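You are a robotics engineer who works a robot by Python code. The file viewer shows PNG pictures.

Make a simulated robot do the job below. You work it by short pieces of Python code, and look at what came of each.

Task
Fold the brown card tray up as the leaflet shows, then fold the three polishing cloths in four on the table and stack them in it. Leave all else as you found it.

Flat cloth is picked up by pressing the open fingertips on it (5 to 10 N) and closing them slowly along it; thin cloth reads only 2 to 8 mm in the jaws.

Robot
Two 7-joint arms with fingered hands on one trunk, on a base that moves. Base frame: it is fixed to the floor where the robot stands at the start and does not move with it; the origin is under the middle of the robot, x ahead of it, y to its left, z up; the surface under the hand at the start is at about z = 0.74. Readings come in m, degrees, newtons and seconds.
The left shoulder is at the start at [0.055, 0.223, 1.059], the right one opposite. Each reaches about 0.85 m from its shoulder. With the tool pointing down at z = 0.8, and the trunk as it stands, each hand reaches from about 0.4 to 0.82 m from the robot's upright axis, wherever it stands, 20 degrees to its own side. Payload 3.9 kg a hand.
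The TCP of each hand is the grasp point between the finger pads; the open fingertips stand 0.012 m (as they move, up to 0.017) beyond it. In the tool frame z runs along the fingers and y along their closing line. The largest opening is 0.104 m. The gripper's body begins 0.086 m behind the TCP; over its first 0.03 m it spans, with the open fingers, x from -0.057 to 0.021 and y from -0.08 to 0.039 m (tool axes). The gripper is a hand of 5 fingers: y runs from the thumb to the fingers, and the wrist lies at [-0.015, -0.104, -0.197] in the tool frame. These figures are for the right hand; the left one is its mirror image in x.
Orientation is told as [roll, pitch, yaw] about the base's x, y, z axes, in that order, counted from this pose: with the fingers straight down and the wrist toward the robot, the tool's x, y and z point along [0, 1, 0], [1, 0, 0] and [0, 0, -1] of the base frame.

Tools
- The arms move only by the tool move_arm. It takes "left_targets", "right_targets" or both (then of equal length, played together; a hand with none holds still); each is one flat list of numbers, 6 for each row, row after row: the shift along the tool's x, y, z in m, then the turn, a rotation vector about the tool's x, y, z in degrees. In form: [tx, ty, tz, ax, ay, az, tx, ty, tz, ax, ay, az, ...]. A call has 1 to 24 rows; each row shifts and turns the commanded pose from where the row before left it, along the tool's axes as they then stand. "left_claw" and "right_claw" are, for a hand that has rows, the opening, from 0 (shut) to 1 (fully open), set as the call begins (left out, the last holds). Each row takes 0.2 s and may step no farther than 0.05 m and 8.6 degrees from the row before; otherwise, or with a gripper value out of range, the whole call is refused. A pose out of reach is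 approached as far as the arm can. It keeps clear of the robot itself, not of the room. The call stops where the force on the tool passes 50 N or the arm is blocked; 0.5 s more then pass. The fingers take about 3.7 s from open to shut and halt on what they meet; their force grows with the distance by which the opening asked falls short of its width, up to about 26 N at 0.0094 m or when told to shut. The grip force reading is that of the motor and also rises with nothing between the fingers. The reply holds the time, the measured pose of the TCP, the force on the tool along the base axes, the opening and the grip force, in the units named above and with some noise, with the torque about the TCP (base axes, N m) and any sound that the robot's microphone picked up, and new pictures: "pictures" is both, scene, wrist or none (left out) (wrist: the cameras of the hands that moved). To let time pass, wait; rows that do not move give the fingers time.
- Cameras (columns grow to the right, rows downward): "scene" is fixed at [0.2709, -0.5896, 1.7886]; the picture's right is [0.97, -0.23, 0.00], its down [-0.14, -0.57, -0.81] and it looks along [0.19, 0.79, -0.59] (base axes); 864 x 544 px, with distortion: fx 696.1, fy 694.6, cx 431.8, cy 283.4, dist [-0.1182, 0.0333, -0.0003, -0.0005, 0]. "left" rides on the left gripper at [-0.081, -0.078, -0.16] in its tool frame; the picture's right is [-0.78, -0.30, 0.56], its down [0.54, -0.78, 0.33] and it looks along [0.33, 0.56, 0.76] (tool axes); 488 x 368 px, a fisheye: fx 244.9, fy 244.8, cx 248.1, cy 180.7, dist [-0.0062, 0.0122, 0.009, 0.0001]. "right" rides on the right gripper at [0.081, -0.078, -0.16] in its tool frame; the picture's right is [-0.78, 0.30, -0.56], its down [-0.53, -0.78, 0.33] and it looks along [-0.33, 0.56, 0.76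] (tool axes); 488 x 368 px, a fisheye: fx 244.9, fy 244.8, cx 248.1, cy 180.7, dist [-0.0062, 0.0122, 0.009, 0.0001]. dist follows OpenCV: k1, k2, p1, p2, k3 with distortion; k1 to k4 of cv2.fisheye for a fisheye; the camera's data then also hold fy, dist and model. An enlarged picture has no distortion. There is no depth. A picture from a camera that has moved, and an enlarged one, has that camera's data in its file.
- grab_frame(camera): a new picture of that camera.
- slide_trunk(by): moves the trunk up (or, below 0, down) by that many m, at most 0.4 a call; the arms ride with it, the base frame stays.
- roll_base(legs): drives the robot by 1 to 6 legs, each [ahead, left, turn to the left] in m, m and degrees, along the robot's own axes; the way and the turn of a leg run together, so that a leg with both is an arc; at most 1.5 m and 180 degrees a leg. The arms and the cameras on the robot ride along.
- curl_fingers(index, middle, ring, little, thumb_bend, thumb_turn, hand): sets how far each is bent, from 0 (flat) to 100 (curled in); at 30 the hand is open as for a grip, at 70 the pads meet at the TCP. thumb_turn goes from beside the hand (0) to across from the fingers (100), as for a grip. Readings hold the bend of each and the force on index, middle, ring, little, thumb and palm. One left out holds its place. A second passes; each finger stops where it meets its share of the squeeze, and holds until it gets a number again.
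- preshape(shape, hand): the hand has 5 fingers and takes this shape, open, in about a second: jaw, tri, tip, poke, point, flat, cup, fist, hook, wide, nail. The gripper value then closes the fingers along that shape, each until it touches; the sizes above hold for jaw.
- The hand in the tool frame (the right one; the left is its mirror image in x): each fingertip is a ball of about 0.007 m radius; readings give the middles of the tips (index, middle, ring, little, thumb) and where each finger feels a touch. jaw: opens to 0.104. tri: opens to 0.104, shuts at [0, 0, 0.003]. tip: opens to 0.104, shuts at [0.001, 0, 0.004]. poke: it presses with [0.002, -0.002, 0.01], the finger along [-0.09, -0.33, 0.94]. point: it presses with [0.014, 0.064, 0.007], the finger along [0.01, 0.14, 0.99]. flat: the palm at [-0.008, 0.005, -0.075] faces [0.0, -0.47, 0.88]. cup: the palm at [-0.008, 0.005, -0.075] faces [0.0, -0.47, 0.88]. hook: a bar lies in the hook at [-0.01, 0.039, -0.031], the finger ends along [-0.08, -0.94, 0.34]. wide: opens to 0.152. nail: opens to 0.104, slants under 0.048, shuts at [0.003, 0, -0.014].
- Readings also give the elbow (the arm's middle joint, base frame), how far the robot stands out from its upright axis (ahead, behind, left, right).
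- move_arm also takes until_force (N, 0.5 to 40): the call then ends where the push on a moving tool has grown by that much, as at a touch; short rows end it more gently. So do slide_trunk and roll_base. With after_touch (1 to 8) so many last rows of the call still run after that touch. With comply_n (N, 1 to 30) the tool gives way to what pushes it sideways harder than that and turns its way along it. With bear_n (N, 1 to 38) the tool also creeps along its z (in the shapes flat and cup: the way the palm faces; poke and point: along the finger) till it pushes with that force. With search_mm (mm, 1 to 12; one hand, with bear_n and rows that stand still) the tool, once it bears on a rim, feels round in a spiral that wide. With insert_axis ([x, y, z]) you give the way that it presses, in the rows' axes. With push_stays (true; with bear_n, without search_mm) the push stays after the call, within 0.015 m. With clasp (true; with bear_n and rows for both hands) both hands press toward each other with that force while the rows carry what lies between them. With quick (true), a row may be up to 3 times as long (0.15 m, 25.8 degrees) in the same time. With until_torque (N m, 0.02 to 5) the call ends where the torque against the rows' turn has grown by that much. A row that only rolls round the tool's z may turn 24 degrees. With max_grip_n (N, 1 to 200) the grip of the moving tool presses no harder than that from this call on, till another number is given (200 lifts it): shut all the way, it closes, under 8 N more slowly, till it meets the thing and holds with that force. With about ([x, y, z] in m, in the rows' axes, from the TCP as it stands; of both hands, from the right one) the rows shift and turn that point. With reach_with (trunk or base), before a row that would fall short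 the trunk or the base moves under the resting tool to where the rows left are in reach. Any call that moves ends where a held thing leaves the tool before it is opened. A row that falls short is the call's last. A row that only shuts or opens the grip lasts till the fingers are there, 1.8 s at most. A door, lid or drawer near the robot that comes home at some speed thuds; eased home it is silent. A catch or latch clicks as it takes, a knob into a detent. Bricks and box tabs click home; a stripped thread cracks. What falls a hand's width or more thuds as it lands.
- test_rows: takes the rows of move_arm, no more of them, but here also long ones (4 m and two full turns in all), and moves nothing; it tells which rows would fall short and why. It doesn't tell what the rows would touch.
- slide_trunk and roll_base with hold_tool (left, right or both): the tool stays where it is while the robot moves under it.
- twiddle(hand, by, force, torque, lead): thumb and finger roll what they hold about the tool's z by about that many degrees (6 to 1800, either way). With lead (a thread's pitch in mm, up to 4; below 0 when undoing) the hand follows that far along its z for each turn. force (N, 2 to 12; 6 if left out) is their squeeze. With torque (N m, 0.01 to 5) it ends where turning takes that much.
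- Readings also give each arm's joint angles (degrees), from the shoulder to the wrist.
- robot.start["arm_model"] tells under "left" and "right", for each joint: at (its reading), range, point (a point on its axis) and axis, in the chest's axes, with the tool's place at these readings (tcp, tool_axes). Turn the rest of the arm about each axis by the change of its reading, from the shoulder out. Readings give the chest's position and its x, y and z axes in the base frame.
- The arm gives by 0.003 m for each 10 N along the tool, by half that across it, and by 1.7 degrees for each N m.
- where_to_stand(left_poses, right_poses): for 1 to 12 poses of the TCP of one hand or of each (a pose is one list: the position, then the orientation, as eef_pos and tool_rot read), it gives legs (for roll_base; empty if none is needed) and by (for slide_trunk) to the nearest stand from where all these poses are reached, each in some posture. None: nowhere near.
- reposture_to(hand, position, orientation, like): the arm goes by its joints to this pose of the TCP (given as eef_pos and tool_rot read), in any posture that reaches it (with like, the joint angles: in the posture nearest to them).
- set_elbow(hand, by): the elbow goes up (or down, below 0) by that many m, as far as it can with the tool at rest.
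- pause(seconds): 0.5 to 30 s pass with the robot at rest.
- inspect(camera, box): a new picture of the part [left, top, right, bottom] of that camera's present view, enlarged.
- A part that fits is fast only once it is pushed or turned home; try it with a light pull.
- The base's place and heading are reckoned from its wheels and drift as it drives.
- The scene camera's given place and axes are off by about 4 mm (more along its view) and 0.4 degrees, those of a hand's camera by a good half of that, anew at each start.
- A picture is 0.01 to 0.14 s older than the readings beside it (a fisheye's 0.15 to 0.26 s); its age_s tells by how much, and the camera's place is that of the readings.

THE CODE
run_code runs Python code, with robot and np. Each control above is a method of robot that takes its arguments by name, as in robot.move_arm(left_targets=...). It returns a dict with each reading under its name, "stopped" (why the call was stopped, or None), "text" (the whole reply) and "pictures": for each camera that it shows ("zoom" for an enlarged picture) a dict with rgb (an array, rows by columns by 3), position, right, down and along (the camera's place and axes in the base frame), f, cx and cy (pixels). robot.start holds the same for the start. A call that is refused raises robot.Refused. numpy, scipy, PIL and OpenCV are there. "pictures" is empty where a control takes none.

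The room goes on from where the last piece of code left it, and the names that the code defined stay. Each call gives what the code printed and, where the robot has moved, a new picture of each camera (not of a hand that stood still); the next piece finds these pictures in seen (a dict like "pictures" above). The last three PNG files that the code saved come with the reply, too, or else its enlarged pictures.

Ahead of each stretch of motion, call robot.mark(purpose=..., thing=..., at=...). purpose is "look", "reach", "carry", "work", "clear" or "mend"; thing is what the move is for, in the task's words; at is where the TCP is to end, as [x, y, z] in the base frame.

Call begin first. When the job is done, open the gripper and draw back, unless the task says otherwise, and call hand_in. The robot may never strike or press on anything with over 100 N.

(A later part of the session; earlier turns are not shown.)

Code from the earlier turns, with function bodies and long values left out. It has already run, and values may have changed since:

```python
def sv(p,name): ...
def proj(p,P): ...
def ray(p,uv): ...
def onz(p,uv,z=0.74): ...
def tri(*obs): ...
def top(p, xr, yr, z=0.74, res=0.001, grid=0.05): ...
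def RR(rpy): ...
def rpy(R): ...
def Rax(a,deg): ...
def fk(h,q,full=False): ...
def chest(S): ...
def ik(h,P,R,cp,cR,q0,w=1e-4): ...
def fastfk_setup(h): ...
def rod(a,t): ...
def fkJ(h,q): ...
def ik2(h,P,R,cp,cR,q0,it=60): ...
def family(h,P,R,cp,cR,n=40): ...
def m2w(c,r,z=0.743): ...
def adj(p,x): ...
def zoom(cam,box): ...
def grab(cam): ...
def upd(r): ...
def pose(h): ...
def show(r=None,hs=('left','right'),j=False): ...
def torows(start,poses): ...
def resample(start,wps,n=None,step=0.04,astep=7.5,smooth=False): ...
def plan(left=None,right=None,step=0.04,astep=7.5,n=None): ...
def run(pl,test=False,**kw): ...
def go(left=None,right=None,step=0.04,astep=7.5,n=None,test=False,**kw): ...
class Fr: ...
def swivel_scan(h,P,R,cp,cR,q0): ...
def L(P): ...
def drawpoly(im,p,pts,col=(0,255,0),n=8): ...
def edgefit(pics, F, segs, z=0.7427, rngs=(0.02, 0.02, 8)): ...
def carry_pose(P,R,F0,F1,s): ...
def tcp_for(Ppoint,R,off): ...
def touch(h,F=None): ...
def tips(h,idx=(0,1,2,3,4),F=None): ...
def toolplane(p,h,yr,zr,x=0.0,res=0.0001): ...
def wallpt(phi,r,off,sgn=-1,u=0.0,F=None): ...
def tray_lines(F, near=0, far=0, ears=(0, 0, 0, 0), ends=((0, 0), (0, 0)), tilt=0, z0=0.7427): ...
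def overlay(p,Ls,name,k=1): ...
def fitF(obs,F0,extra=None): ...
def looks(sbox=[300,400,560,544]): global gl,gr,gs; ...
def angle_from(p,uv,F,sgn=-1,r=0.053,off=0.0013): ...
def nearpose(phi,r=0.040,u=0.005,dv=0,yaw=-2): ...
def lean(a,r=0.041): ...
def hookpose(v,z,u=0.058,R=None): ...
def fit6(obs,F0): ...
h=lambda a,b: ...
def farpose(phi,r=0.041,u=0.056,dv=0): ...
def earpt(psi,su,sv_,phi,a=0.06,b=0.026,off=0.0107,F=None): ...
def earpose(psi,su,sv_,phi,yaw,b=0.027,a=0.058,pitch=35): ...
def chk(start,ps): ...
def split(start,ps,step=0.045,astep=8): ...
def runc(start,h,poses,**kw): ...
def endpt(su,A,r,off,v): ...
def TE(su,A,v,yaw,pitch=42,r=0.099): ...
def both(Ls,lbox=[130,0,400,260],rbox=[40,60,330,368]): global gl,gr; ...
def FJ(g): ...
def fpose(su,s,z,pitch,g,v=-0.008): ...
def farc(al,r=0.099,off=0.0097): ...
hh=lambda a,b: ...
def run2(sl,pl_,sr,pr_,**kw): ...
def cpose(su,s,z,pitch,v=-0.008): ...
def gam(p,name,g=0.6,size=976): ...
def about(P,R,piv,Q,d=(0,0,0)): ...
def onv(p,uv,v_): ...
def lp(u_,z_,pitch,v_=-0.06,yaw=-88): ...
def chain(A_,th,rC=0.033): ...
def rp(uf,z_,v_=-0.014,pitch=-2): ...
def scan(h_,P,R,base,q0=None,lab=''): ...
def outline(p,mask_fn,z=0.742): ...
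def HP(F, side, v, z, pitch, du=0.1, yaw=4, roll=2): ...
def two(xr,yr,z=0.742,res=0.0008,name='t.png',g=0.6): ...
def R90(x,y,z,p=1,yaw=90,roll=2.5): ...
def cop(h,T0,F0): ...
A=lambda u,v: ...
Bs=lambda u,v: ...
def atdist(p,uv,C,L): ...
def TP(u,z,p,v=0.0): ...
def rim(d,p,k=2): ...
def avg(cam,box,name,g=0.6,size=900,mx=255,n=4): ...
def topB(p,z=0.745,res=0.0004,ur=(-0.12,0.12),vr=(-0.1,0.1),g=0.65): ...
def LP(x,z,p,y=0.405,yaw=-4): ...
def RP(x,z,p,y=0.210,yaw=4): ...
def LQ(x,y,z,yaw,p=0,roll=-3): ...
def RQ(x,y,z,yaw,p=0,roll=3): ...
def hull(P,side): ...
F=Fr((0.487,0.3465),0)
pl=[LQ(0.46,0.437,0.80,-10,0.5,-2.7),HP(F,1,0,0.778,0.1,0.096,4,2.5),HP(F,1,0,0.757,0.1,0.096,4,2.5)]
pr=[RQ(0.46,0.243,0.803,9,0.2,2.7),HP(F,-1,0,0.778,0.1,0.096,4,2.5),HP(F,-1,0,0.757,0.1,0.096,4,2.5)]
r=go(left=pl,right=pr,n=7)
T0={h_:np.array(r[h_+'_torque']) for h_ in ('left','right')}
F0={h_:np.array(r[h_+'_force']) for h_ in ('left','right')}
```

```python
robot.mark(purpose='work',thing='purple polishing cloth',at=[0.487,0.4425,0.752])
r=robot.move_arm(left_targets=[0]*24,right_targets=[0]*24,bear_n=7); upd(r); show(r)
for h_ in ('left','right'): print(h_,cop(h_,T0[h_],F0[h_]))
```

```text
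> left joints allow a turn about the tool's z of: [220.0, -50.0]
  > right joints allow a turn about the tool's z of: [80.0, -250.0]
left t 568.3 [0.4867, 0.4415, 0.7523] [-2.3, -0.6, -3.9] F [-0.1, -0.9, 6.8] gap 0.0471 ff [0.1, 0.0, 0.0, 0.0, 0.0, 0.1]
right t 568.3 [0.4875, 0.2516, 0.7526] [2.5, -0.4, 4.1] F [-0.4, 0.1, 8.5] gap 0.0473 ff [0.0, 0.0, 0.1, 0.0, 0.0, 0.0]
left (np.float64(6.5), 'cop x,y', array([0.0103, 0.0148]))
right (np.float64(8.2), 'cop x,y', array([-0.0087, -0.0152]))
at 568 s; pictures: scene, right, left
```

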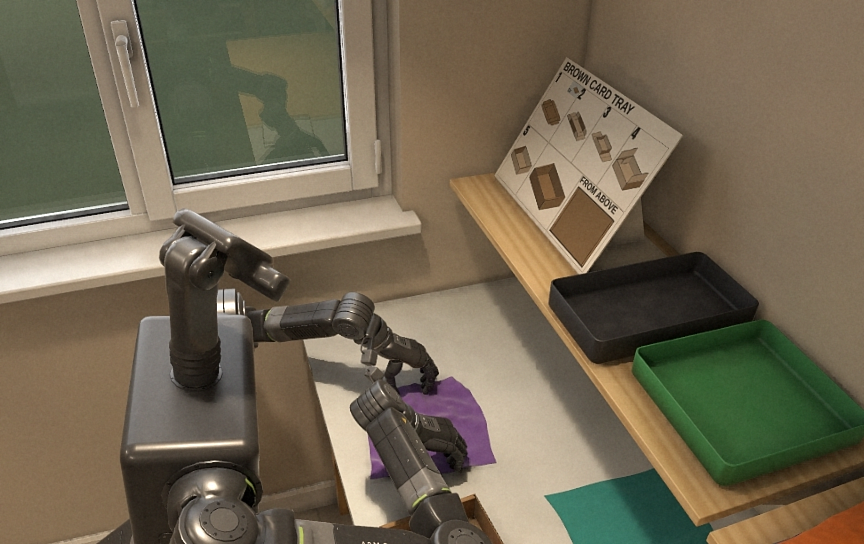

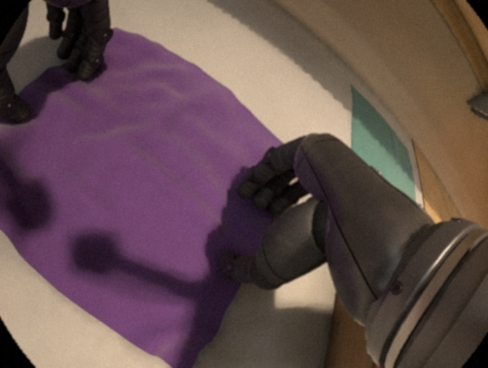

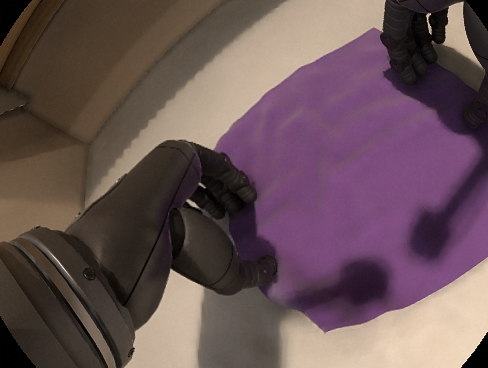

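```python
r=robot.move_arm(left_targets=[0,0,0,-0.4,0,0]+[0]*6,right_targets=[0,0,0,0.4,0,0]+[0]*6,bear_n=7); upd(r)
for h_ in ('left','right'): print(h_,cop(h_,T0[h_],F0[h_]))
r=robot.move_arm(left_targets=[0]*60,right_targets=[0]*60,bear_n=7,left_claw=0,right_claw=0); upd(r); show(r); print(r['stopped'])
two((0.33,0.72),(0.14,0.52))
avg('scene',[360,340,520,490],'c.png')
```

```text
left (np.float64(7.9), 'cop x,y', array([ 0.0051, -0.0181]))
right (np.float64(6.6), 'cop x,y', array([-0.0148,  0.0158]))
  > left joints allow a turn about the tool's z of: [220.0, -50.0]
  > right joints allow a turn about the tool's z of: [80.0, -240.0]
left t 573.6 [0.4865, 0.4413, 0.7532] [-2.3, -0.9, -4.0] F [-0.7, 0.0, 7.1] gap 0.0 ff [0.0, 0.1, 0.0, 0.0, 0.0, 0.0]
right t 573.6 [0.487, 0.2523, 0.7529] [2.8, 0.0, 4.1] F [-0.8, 0.1, 7.3] gap 0.0 ff [0.1, 0.1, 0.0, 0.0, 0.0, 0.1]
None
at 574 s; pictures: scene, right, left, t.png, c.png
```

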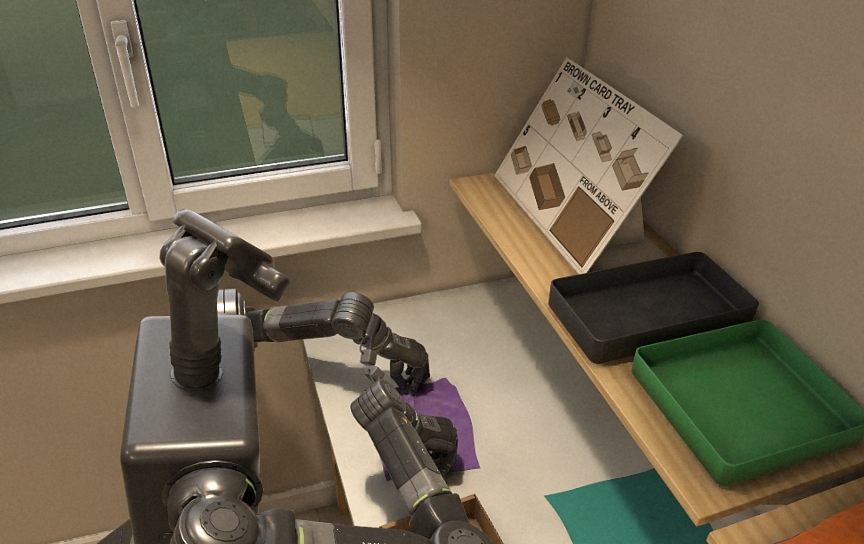

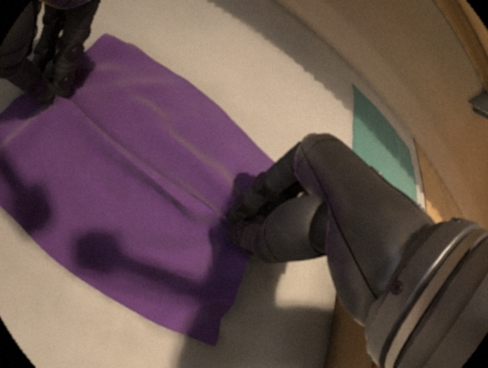

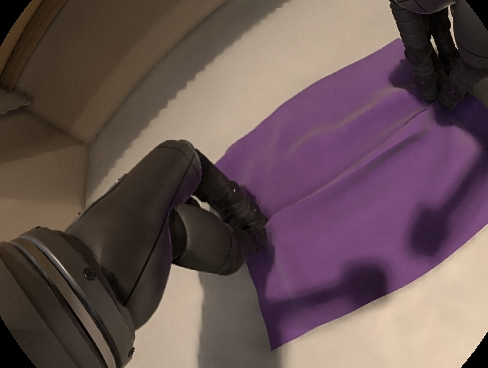

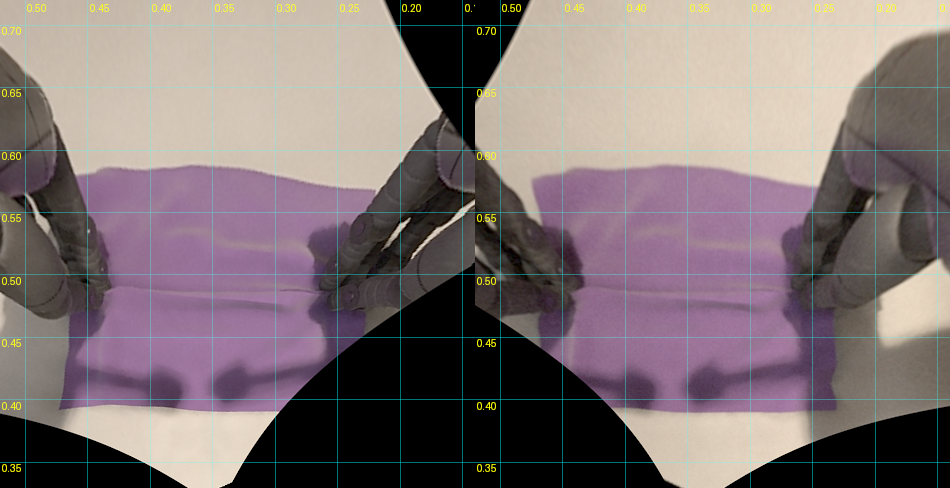

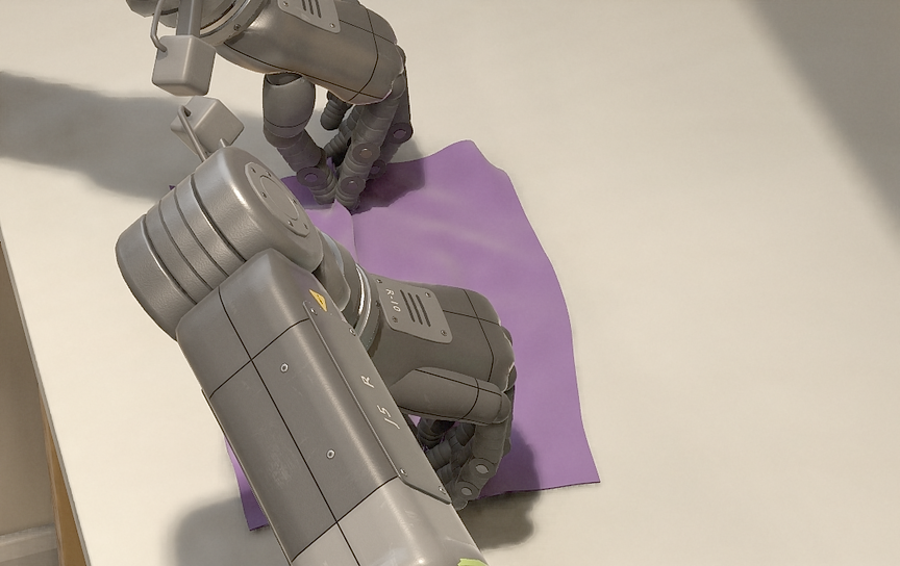

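```python
W=[(0.492,0.785,0.442,1),(0.508,0.825,0.44,4),(0.54,0.868,0.433,9),(0.59,0.888,0.422,15),(0.64,0.888,0.411,20),(0.68,0.882,0.402,22)]
pl=[LP(x,z,p,y) for x,z,y,p in W]; pr=[RP(x,z,p,y-0.191) for x,z,y,p in W]
t=go(left=pl,right=pr,n=16,test=True)
robot.mark(purpose='work',thing='purple polishing cloth',at=[0.68,0.402,0.882])
if 'every row' in t['text']:
    r=go(left=pl,right=pr,n=16); show(r)
    avg('left',[200,60,440,300],'a.png'); avg('right',[50,60,290,300],'b.png')
```

```text
16 rows; test: every row is in reach
left fingertips at the last pose, as now bent (base frame): [[0.684, 0.397, 0.875], [0.689, 0.413, 0.875], [0.684, 0.43, 0.875], [0.681, 0.446, 0.887], [0.675, 0.402, 0.873]]
right fingertips at the last pose, as now bent (base frame): [[0.687, 0.218, 0.875], [0.686, 0.2, 0.874], [0.684, 0.184, 0.876], [0.682, 0.167, 0.888], [0.676, 0.211, 0.871]]
  > left joints allow a turn about the tool's z of: [200.0, -120.0]
  > right joints allow a turn about the tool's z of: [120.0, -160.0]
left t 577.3 [0.6812, 0.4028, 0.8776] [-2.8, -21.6, -4.0] F [-1.0, -0.4, 0.1] gap 0.0 ff [0.0, 0.0, 0.0, 0.0, 0.1, 0.0]
right t 577.3 [0.681, 0.2112, 0.8772] [2.2, -21.8, 4.2] F [-0.6, 0.6, 0.5] gap 0.0 ff [0.0, 0.1, 0.0, 0.1, 0.0, 0.1]
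at 579 s; pictures: scene, right, left, a.png, b.png
```

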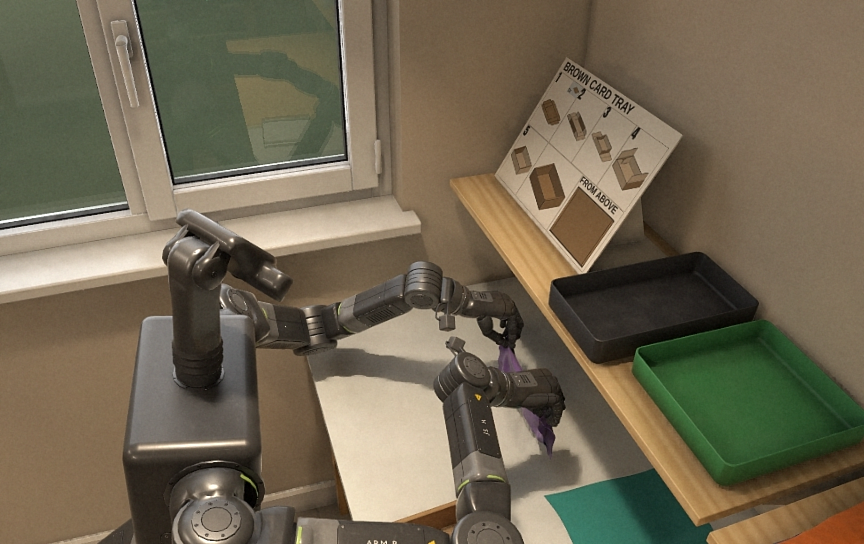

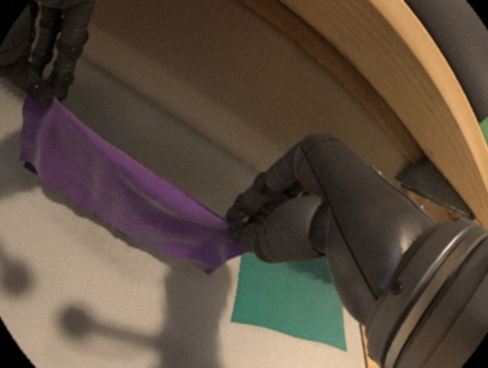

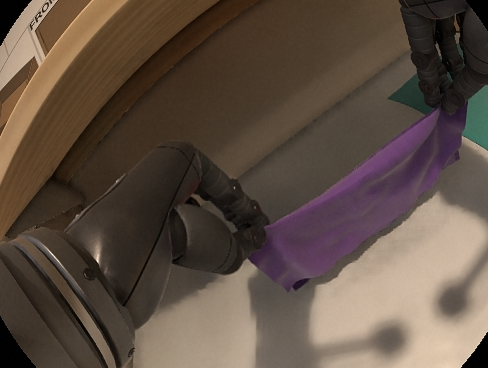

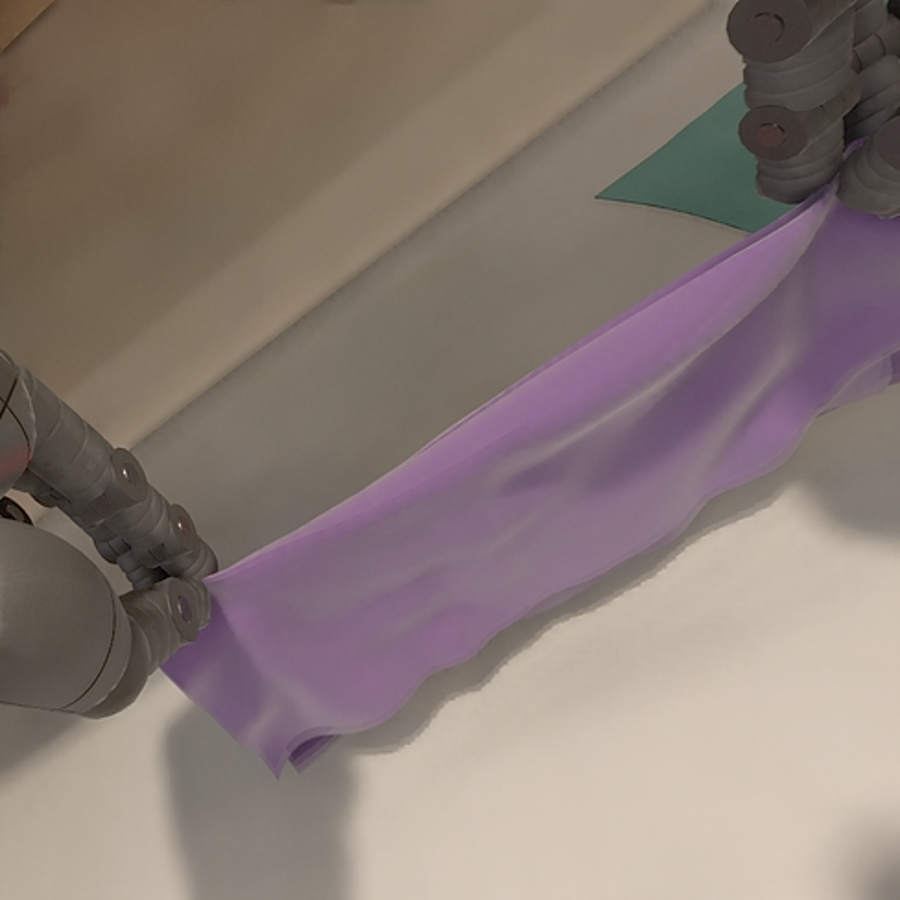

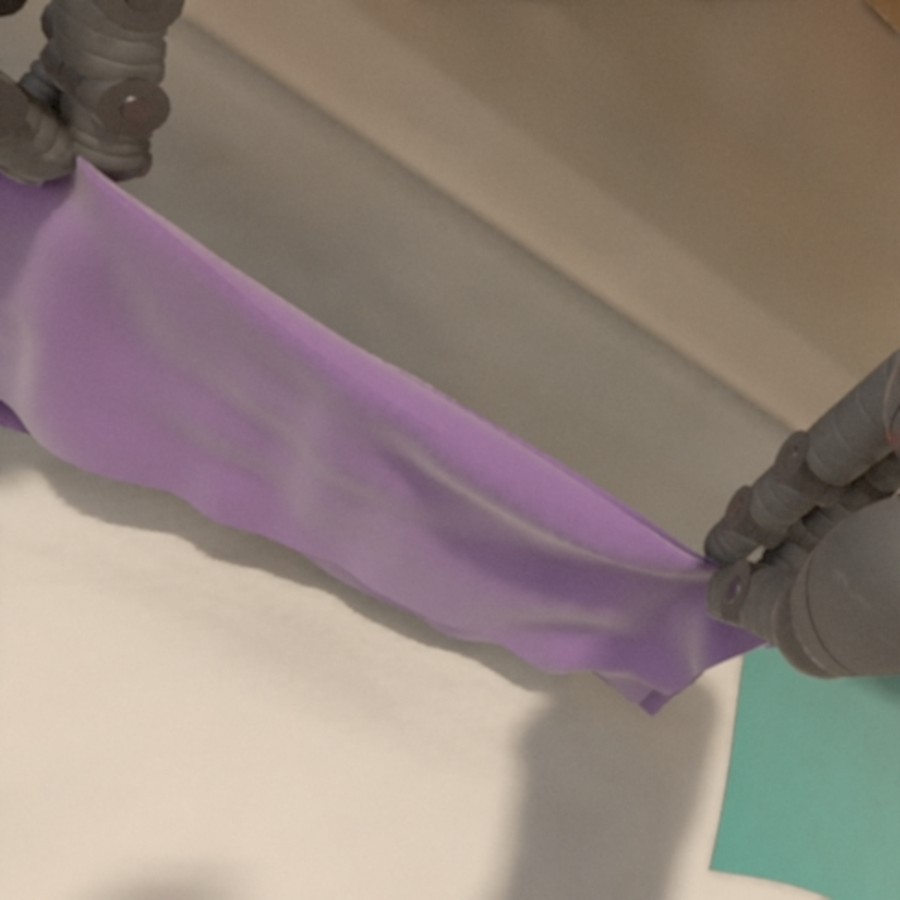

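```python
W=[(0.668,0.866,23),(0.63,0.848,24),(0.59,0.818,25),(0.56,0.785,25),(0.542,0.767,25),(0.533,0.763,25)]
pl=[LP(x,z,p,0.403) for x,z,p in W]; pr=[RP(x,z,p,0.211) for x,z,p in W]
robot.mark(purpose='work',thing='purple polishing cloth',at=[0.533,0.403,0.763])
r=go(left=pl,right=pr,n=14); show(r)
two((0.45,0.72),(0.14,0.48),res=0.0007)
avg('scene',[420,360,580,500],'c.png')
```

```text
> left joints allow a turn about the tool's z of: [50.0, -80.0]
  > right joints allow a turn about the tool's z of: [50.0, -110.0]
left t 582.9 [0.5331, 0.4027, 0.7628] [-2.6, -25.0, -3.9] F [-0.7, -0.8, 0.4] gap 0.0 ff [0.0, 0.0, 0.0, 0.0, 0.0, 0.0]
right t 582.9 [0.5324, 0.2107, 0.7638] [2.6, -24.9, 4.0] F [-0.3, 0.4, 0.4] gap 0.0 ff [0.0, 0.1, 0.0, 0.0, 0.0, 0.0]
at 583 s; pictures: scene, right, left, t.png, c.png
```

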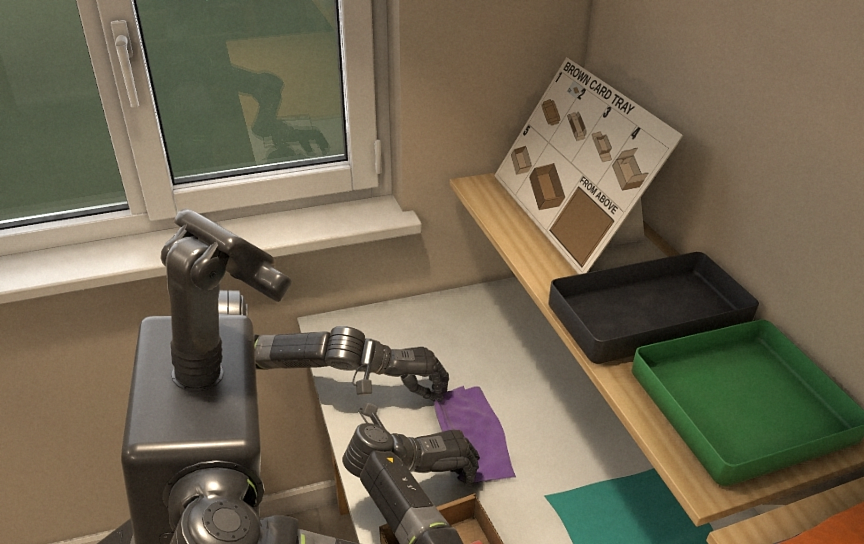

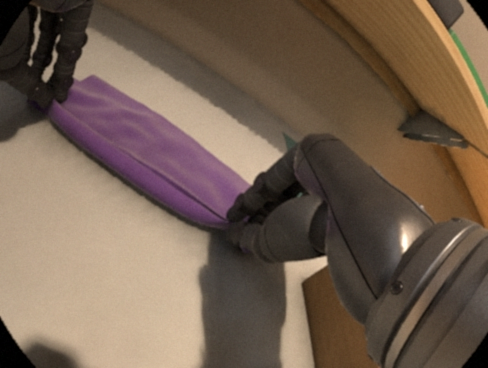

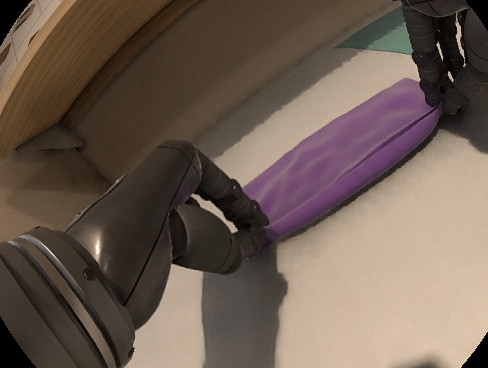

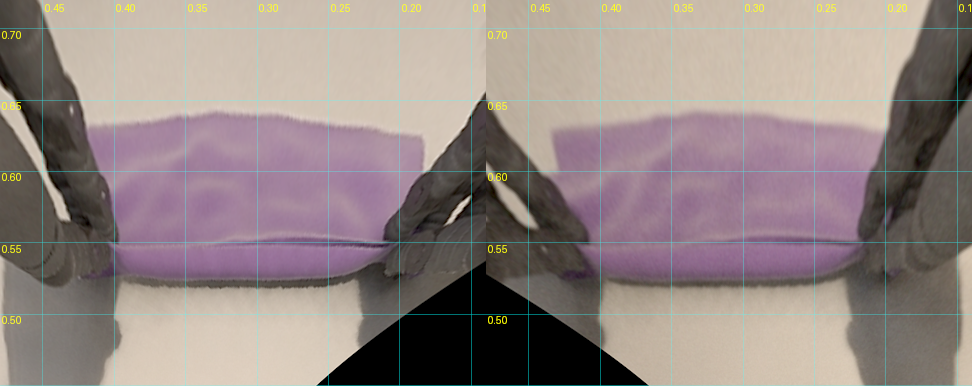

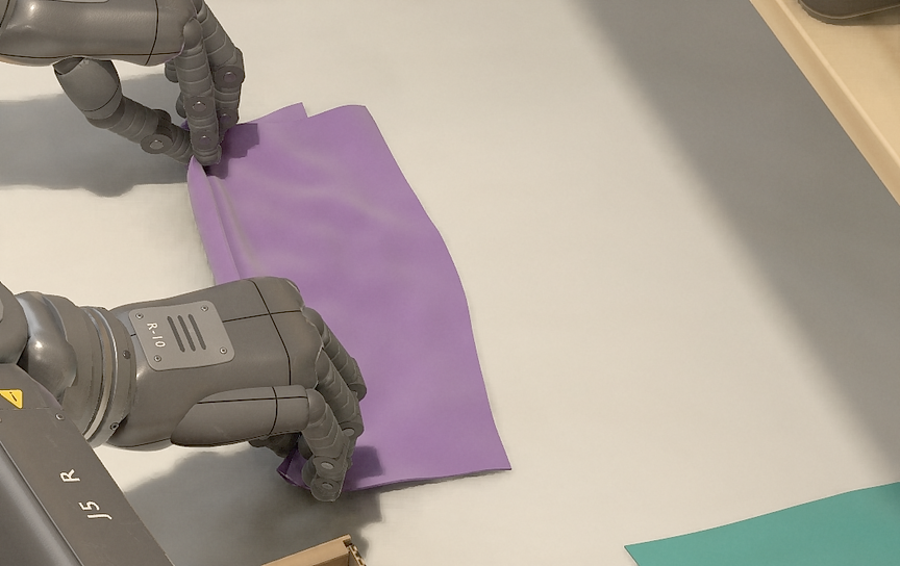

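```python
avg('scene',[425,375,495,430],'a.png')
avg('scene',[455,440,525,495],'b.png')
avg('left',[370,55,460,145],'c.png')
```

```text
at 583 s; pictures: a.png, b.png, c.png
```

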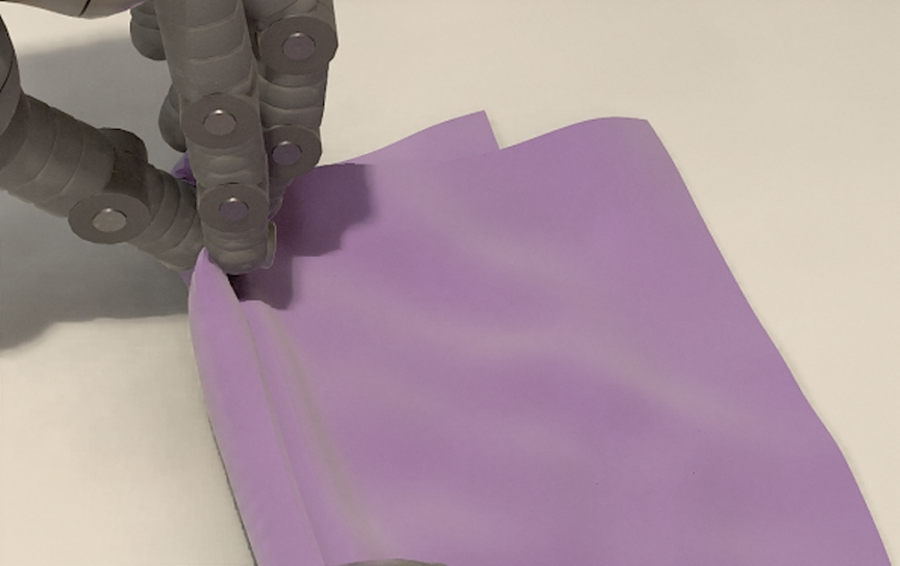

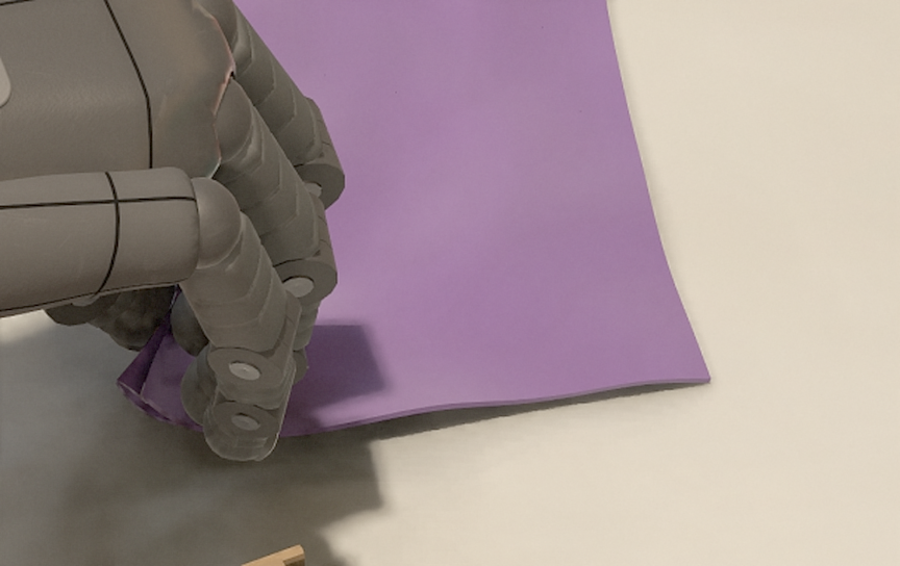

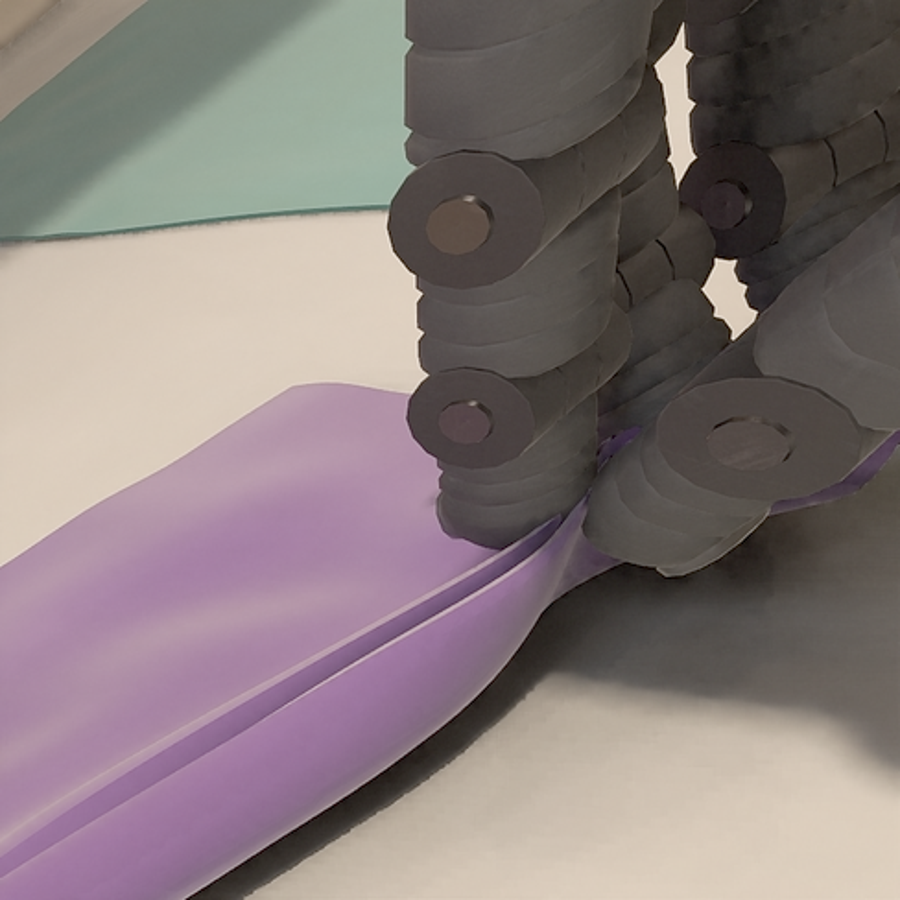

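```python
W=[(0.530,0.763,24),(0.523,0.763,22),(0.515,0.763,20),(0.507,0.763,18),(0.499,0.763,16),(0.492,0.764,14),(0.488,0.770,13),(0.495,0.788,12),(0.515,0.805,12)]
pl=[LP(x,z,p,0.403) for x,z,p in W]; pr=[RP(x,z,p,0.211) for x,z,p in W]
robot.mark(purpose='clear',thing='purple polishing cloth',at=[0.515,0.403,0.805])
r=run2(pose('left'),pl,pose('right'),pr,left_claw=0.35,right_claw=0.35); show(r)
two((0.45,0.72),(0.14,0.48),res=0.0007)
avg('scene',[420,360,580,500],'c.png')
```

```text
> left joints allow a turn about the tool's z of: [240.0, -70.0]
  > right joints allow a turn about the tool's z of: [70.0, -260.0]
left t 585.4 [0.5151, 0.4031, 0.8055] [-2.4, -11.8, -3.9] F [-0.8, -0.4, 0.3] gap 0.0372 ff [0.1, 0.0, 0.1, 0.1, 0.0, 0.1]
right t 585.4 [0.5161, 0.2108, 0.8048] [2.4, -12.1, 4.0] F [-0.5, 0.3, 0.3] gap 0.0357 ff [0.0, 0.1, 0.1, 0.0, 0.0, 0.0]
at 585 s; pictures: scene, right, left, t.png, c.png
```

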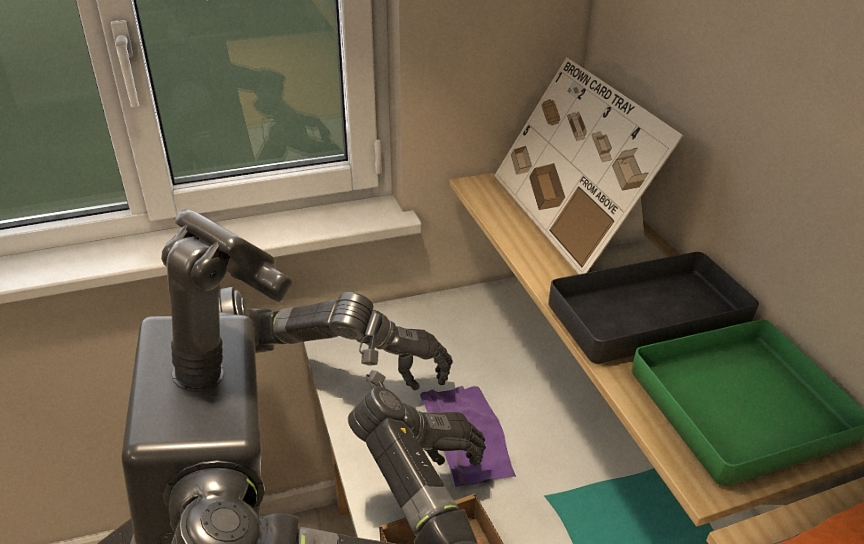

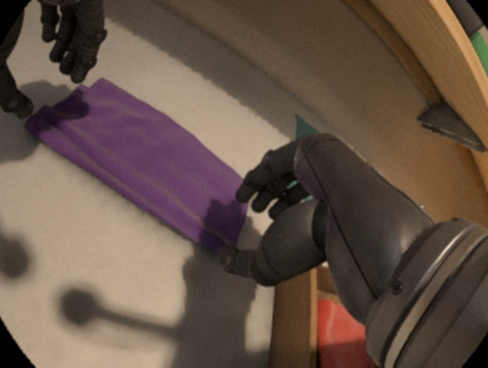

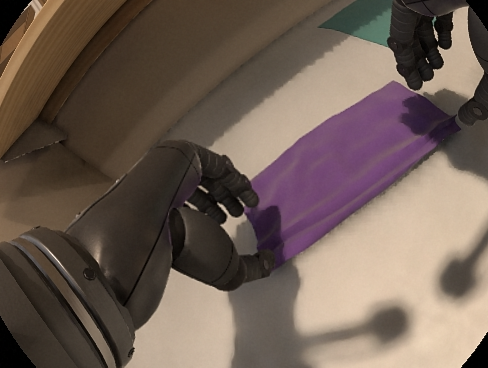

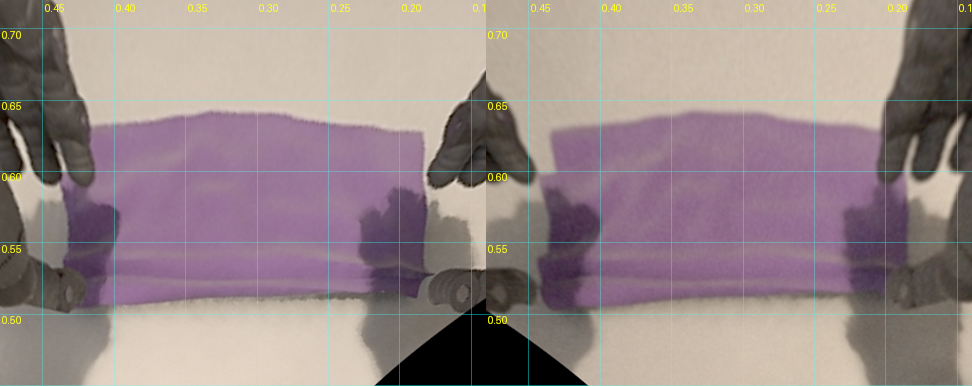

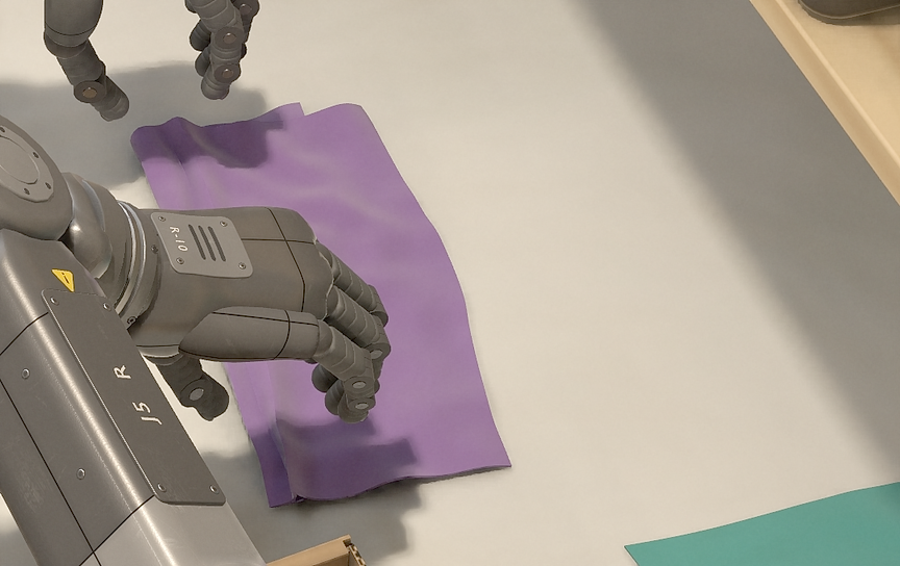

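```python
pl=[LP(0.56,0.812,14,0.47),LP(0.61,0.815,16,0.53),LP(0.63,0.815,16,0.545)]
pr=[RQ(0.535,0.25,0.81,45,7,2.5),R90(0.562,0.3095,0.785,0.1),R90(0.562,0.3095,0.759,0.1)]
print(np.round(pr[-1][1],3).tolist())
t=go(left=pl,right=pr,n=15,test=True)
pS=grab('scene') if callable(grab) else None
for nm,uv in dict(FL=(420+360/5.625,360+104/4.04),BL=(420+299/5.625,360+102/4.04),NL=(420+131/5.625,360+135/4.04),FR=(420+511/5.625,360+466/4.04),NR=(420+271/5.625,360+506/4.04)).items():
    print(nm,uv)
two((0.48,0.66),(0.16,0.46),res=0.0006)
```

```text
[[-0.999, 0.0, -0.044], [-0.0, 1.0, 0.002], [0.044, 0.002, -0.999]]
15 rows; test: every row is in reach
left fingertips at the last pose, as now bent (base frame): [[0.655, 0.537, 0.818], [0.656, 0.554, 0.817], [0.657, 0.57, 0.821], [0.657, 0.586, 0.832], [0.606, 0.547, 0.805]]
right fingertips at the last pose, as now bent (base frame): [[0.555, 0.335, 0.755], [0.572, 0.336, 0.755], [0.588, 0.336, 0.758], [0.605, 0.338, 0.77], [0.561, 0.283, 0.756]]
FL (484.0, 385.74257425742576)
BL (473.15555555555557, 385.2475247524753)
NL (443.2888888888889, 393.41584158415844)
FR (510.84444444444443, 475.34653465346537)
NR (468.1777777777778, 485.2475247524752)
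at 585 s; pictures: scene, t.png
```

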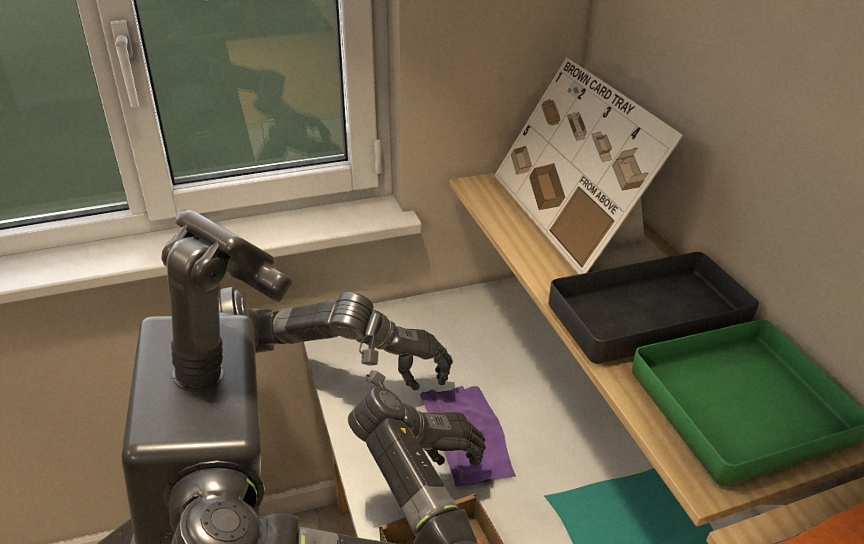

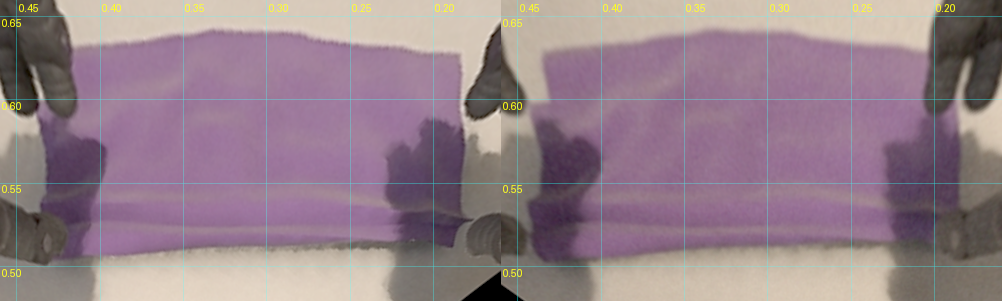

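```python
pr=[RQ(0.538,0.25,0.81,45,7,2.5),R90(0.568,0.310,0.785,0.1),R90(0.568,0.310,0.759,0.1)]
robot.mark(purpose='reach',thing='purple polishing cloth',at=[0.568,0.310,0.759])
r=go(left=pl,right=pr,n=15,right_claw=0.45,left_claw=0.45); show(r)
T0['right']=np.array(r['right_torque']); F0['right']=np.array(r['right_force'])
robot.mark(purpose='work',thing='purple polishing cloth',at=[0.568,0.310,0.754])
r=robot.move_arm(right_targets=[0]*24,bear_n=7); upd(r); show(r,('right',))
print(cop('right',T0['right'],F0['right']))
avg('scene',[420,360,580,500],'c.png')
```

```text
> left joints allow a turn about the tool's z of: [180.0, -230.0]
  > right joints allow a turn about the tool's z of: [130.0, -50.0]
left t 588.9 [0.6301, 0.5451, 0.8145] [-2.7, -16.1, -4.2] F [-0.9, -0.5, 0.4] gap 0.0453 ff [0.1, 0.1, 0.0, 0.0, 0.0, 0.1]
right t 588.9 [0.5676, 0.3105, 0.7588] [2.9, 0.0, 89.9] F [-0.5, -0.1, 0.4] gap 0.0449 ff [0.0, 0.0, 0.1, 0.0, 0.0, 0.0]
  > right joints allow a turn about the tool's z of: [130.0, -40.0]
right t 589.8 [0.568, 0.311, 0.7531] [2.7, -0.2, 89.8] F [-0.3, 0.0, 7.4] gap 0.0454 ff [0.0, 0.0, 0.1, 0.1, 0.0, 0.0]
(np.float64(7.0), 'cop x,y', array([-0.0043, -0.0172]))
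at 590 s; pictures: scene, right, left, c.png
```

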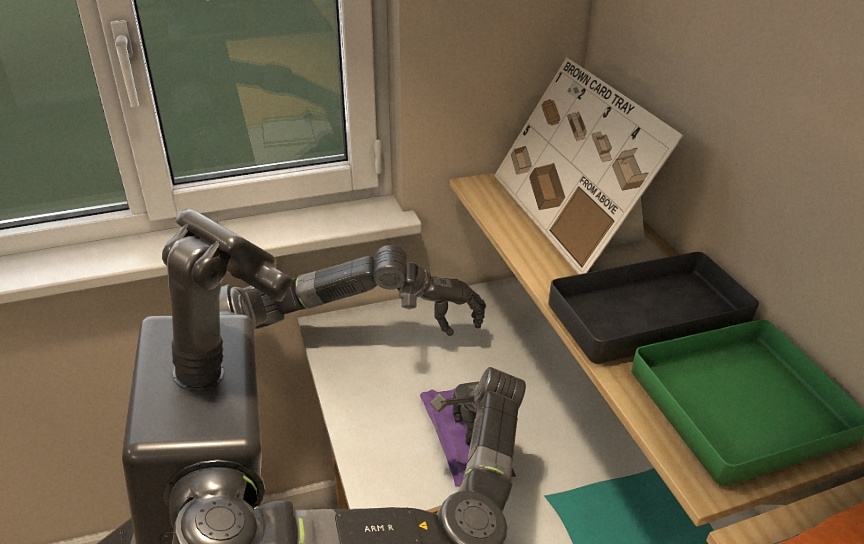

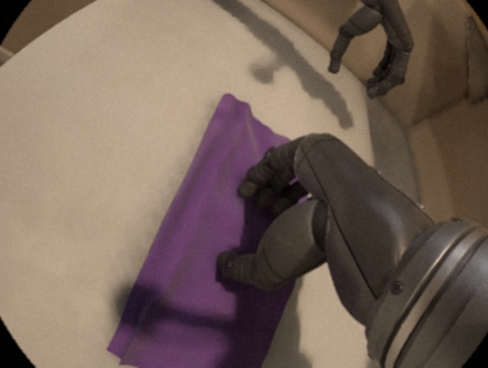

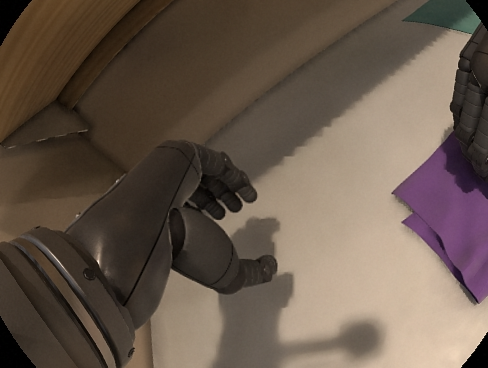

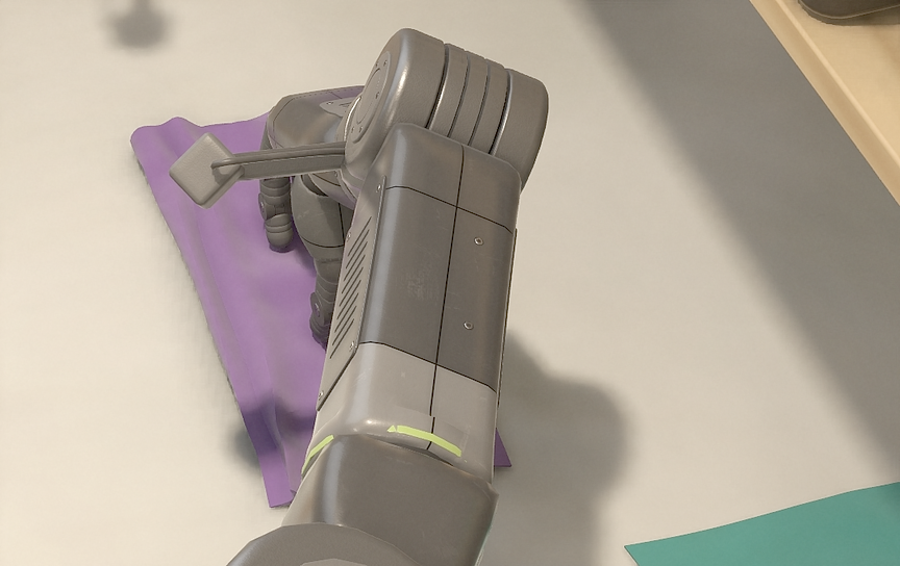

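```python
r=robot.move_arm(right_targets=[0,0,0,0.25,0,0]+[0]*6,bear_n=7); upd(r)
print(cop('right',T0['right'],F0['right']))
r=robot.move_arm(right_targets=[0]*60,bear_n=7,right_claw=0); upd(r); show(r,('right',)); print(r['stopped'])
two((0.48,0.66),(0.16,0.46),res=0.0006)
avg('scene',[420,360,580,500],'c.png')
```

```text
(np.float64(6.9), 'cop x,y', array([-0.0058, -0.0059]))
  > right joints allow a turn about the tool's z of: [130.0, -40.0]
right t 594.8 [0.5676, 0.3107, 0.7536] [2.7, -0.2, 89.9] F [-0.6, -0.3, 6.9] gap 0.0 ff [0.1, 0.0, 0.0, 0.1, 0.0, 0.1]
None
at 595 s; pictures: scene, right, t.png, c.png
```

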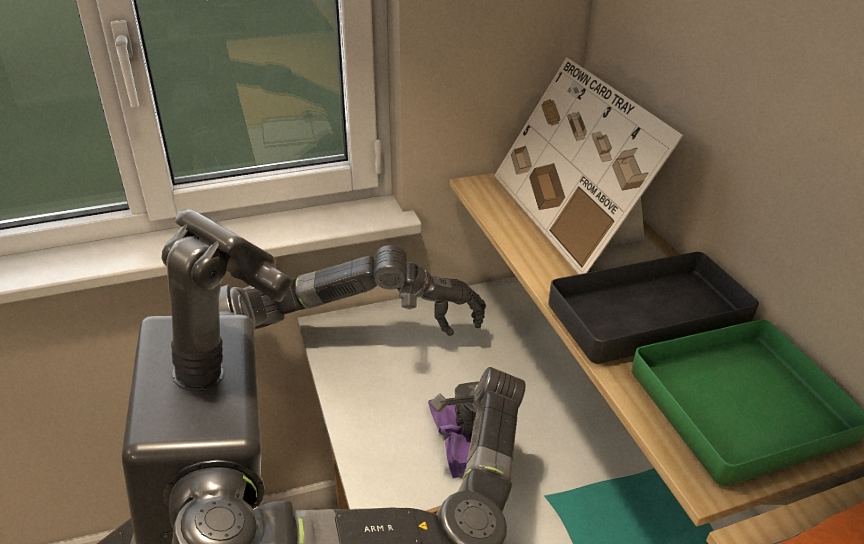

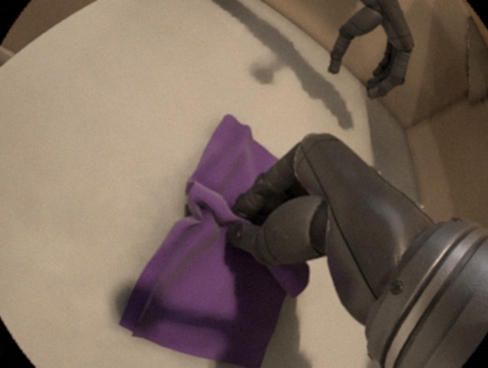

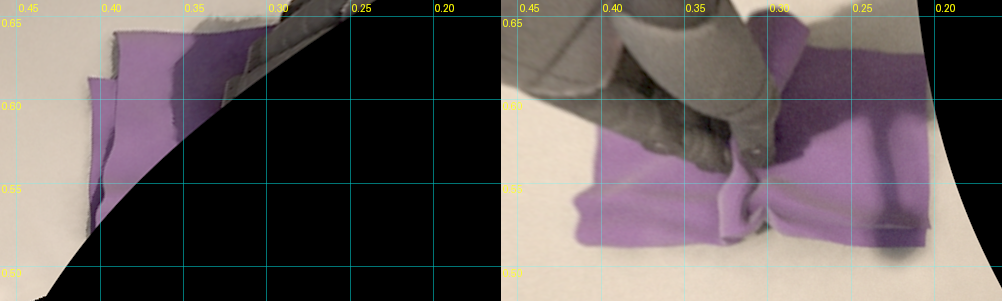

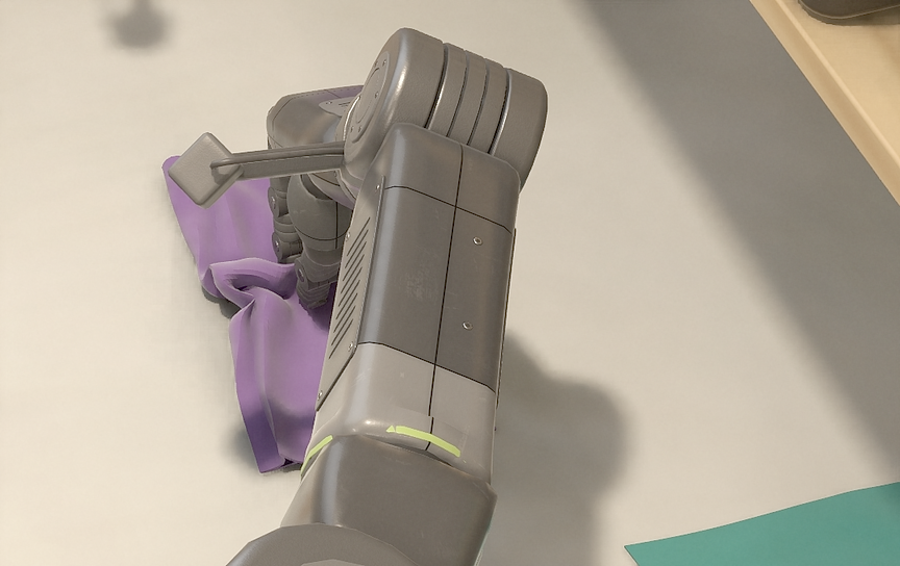

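```python
pr=[R90(0.568,0.306,0.79,0),R90(0.568,0.29,0.835,0),R90(0.568,0.27,0.868,0),R90(0.568,0.258,0.880,0)]
robot.mark(purpose='work',thing='purple polishing cloth',at=[0.568,0.258,0.876])
r=go(right=pr,n=9); show(r,('right',))
avg('scene',[400,330,560,490],'c.png'); avg('left',[370,20,488,200],'a.png'); avg('right',[120,140,330,350],'b.png')
```

```text
> right joints allow a turn about the tool's z of: [160.0, -70.0]
right t 597.2 [0.5681, 0.2585, 0.877] [2.3, 0.2, 89.9] F [-0.3, 0.1, 0.3] gap 0.0 ff [0.0, 0.0, 0.0, 0.1, 0.0, 0.0]
at 598 s; pictures: scene, right, c.png, a.png, b.png
```

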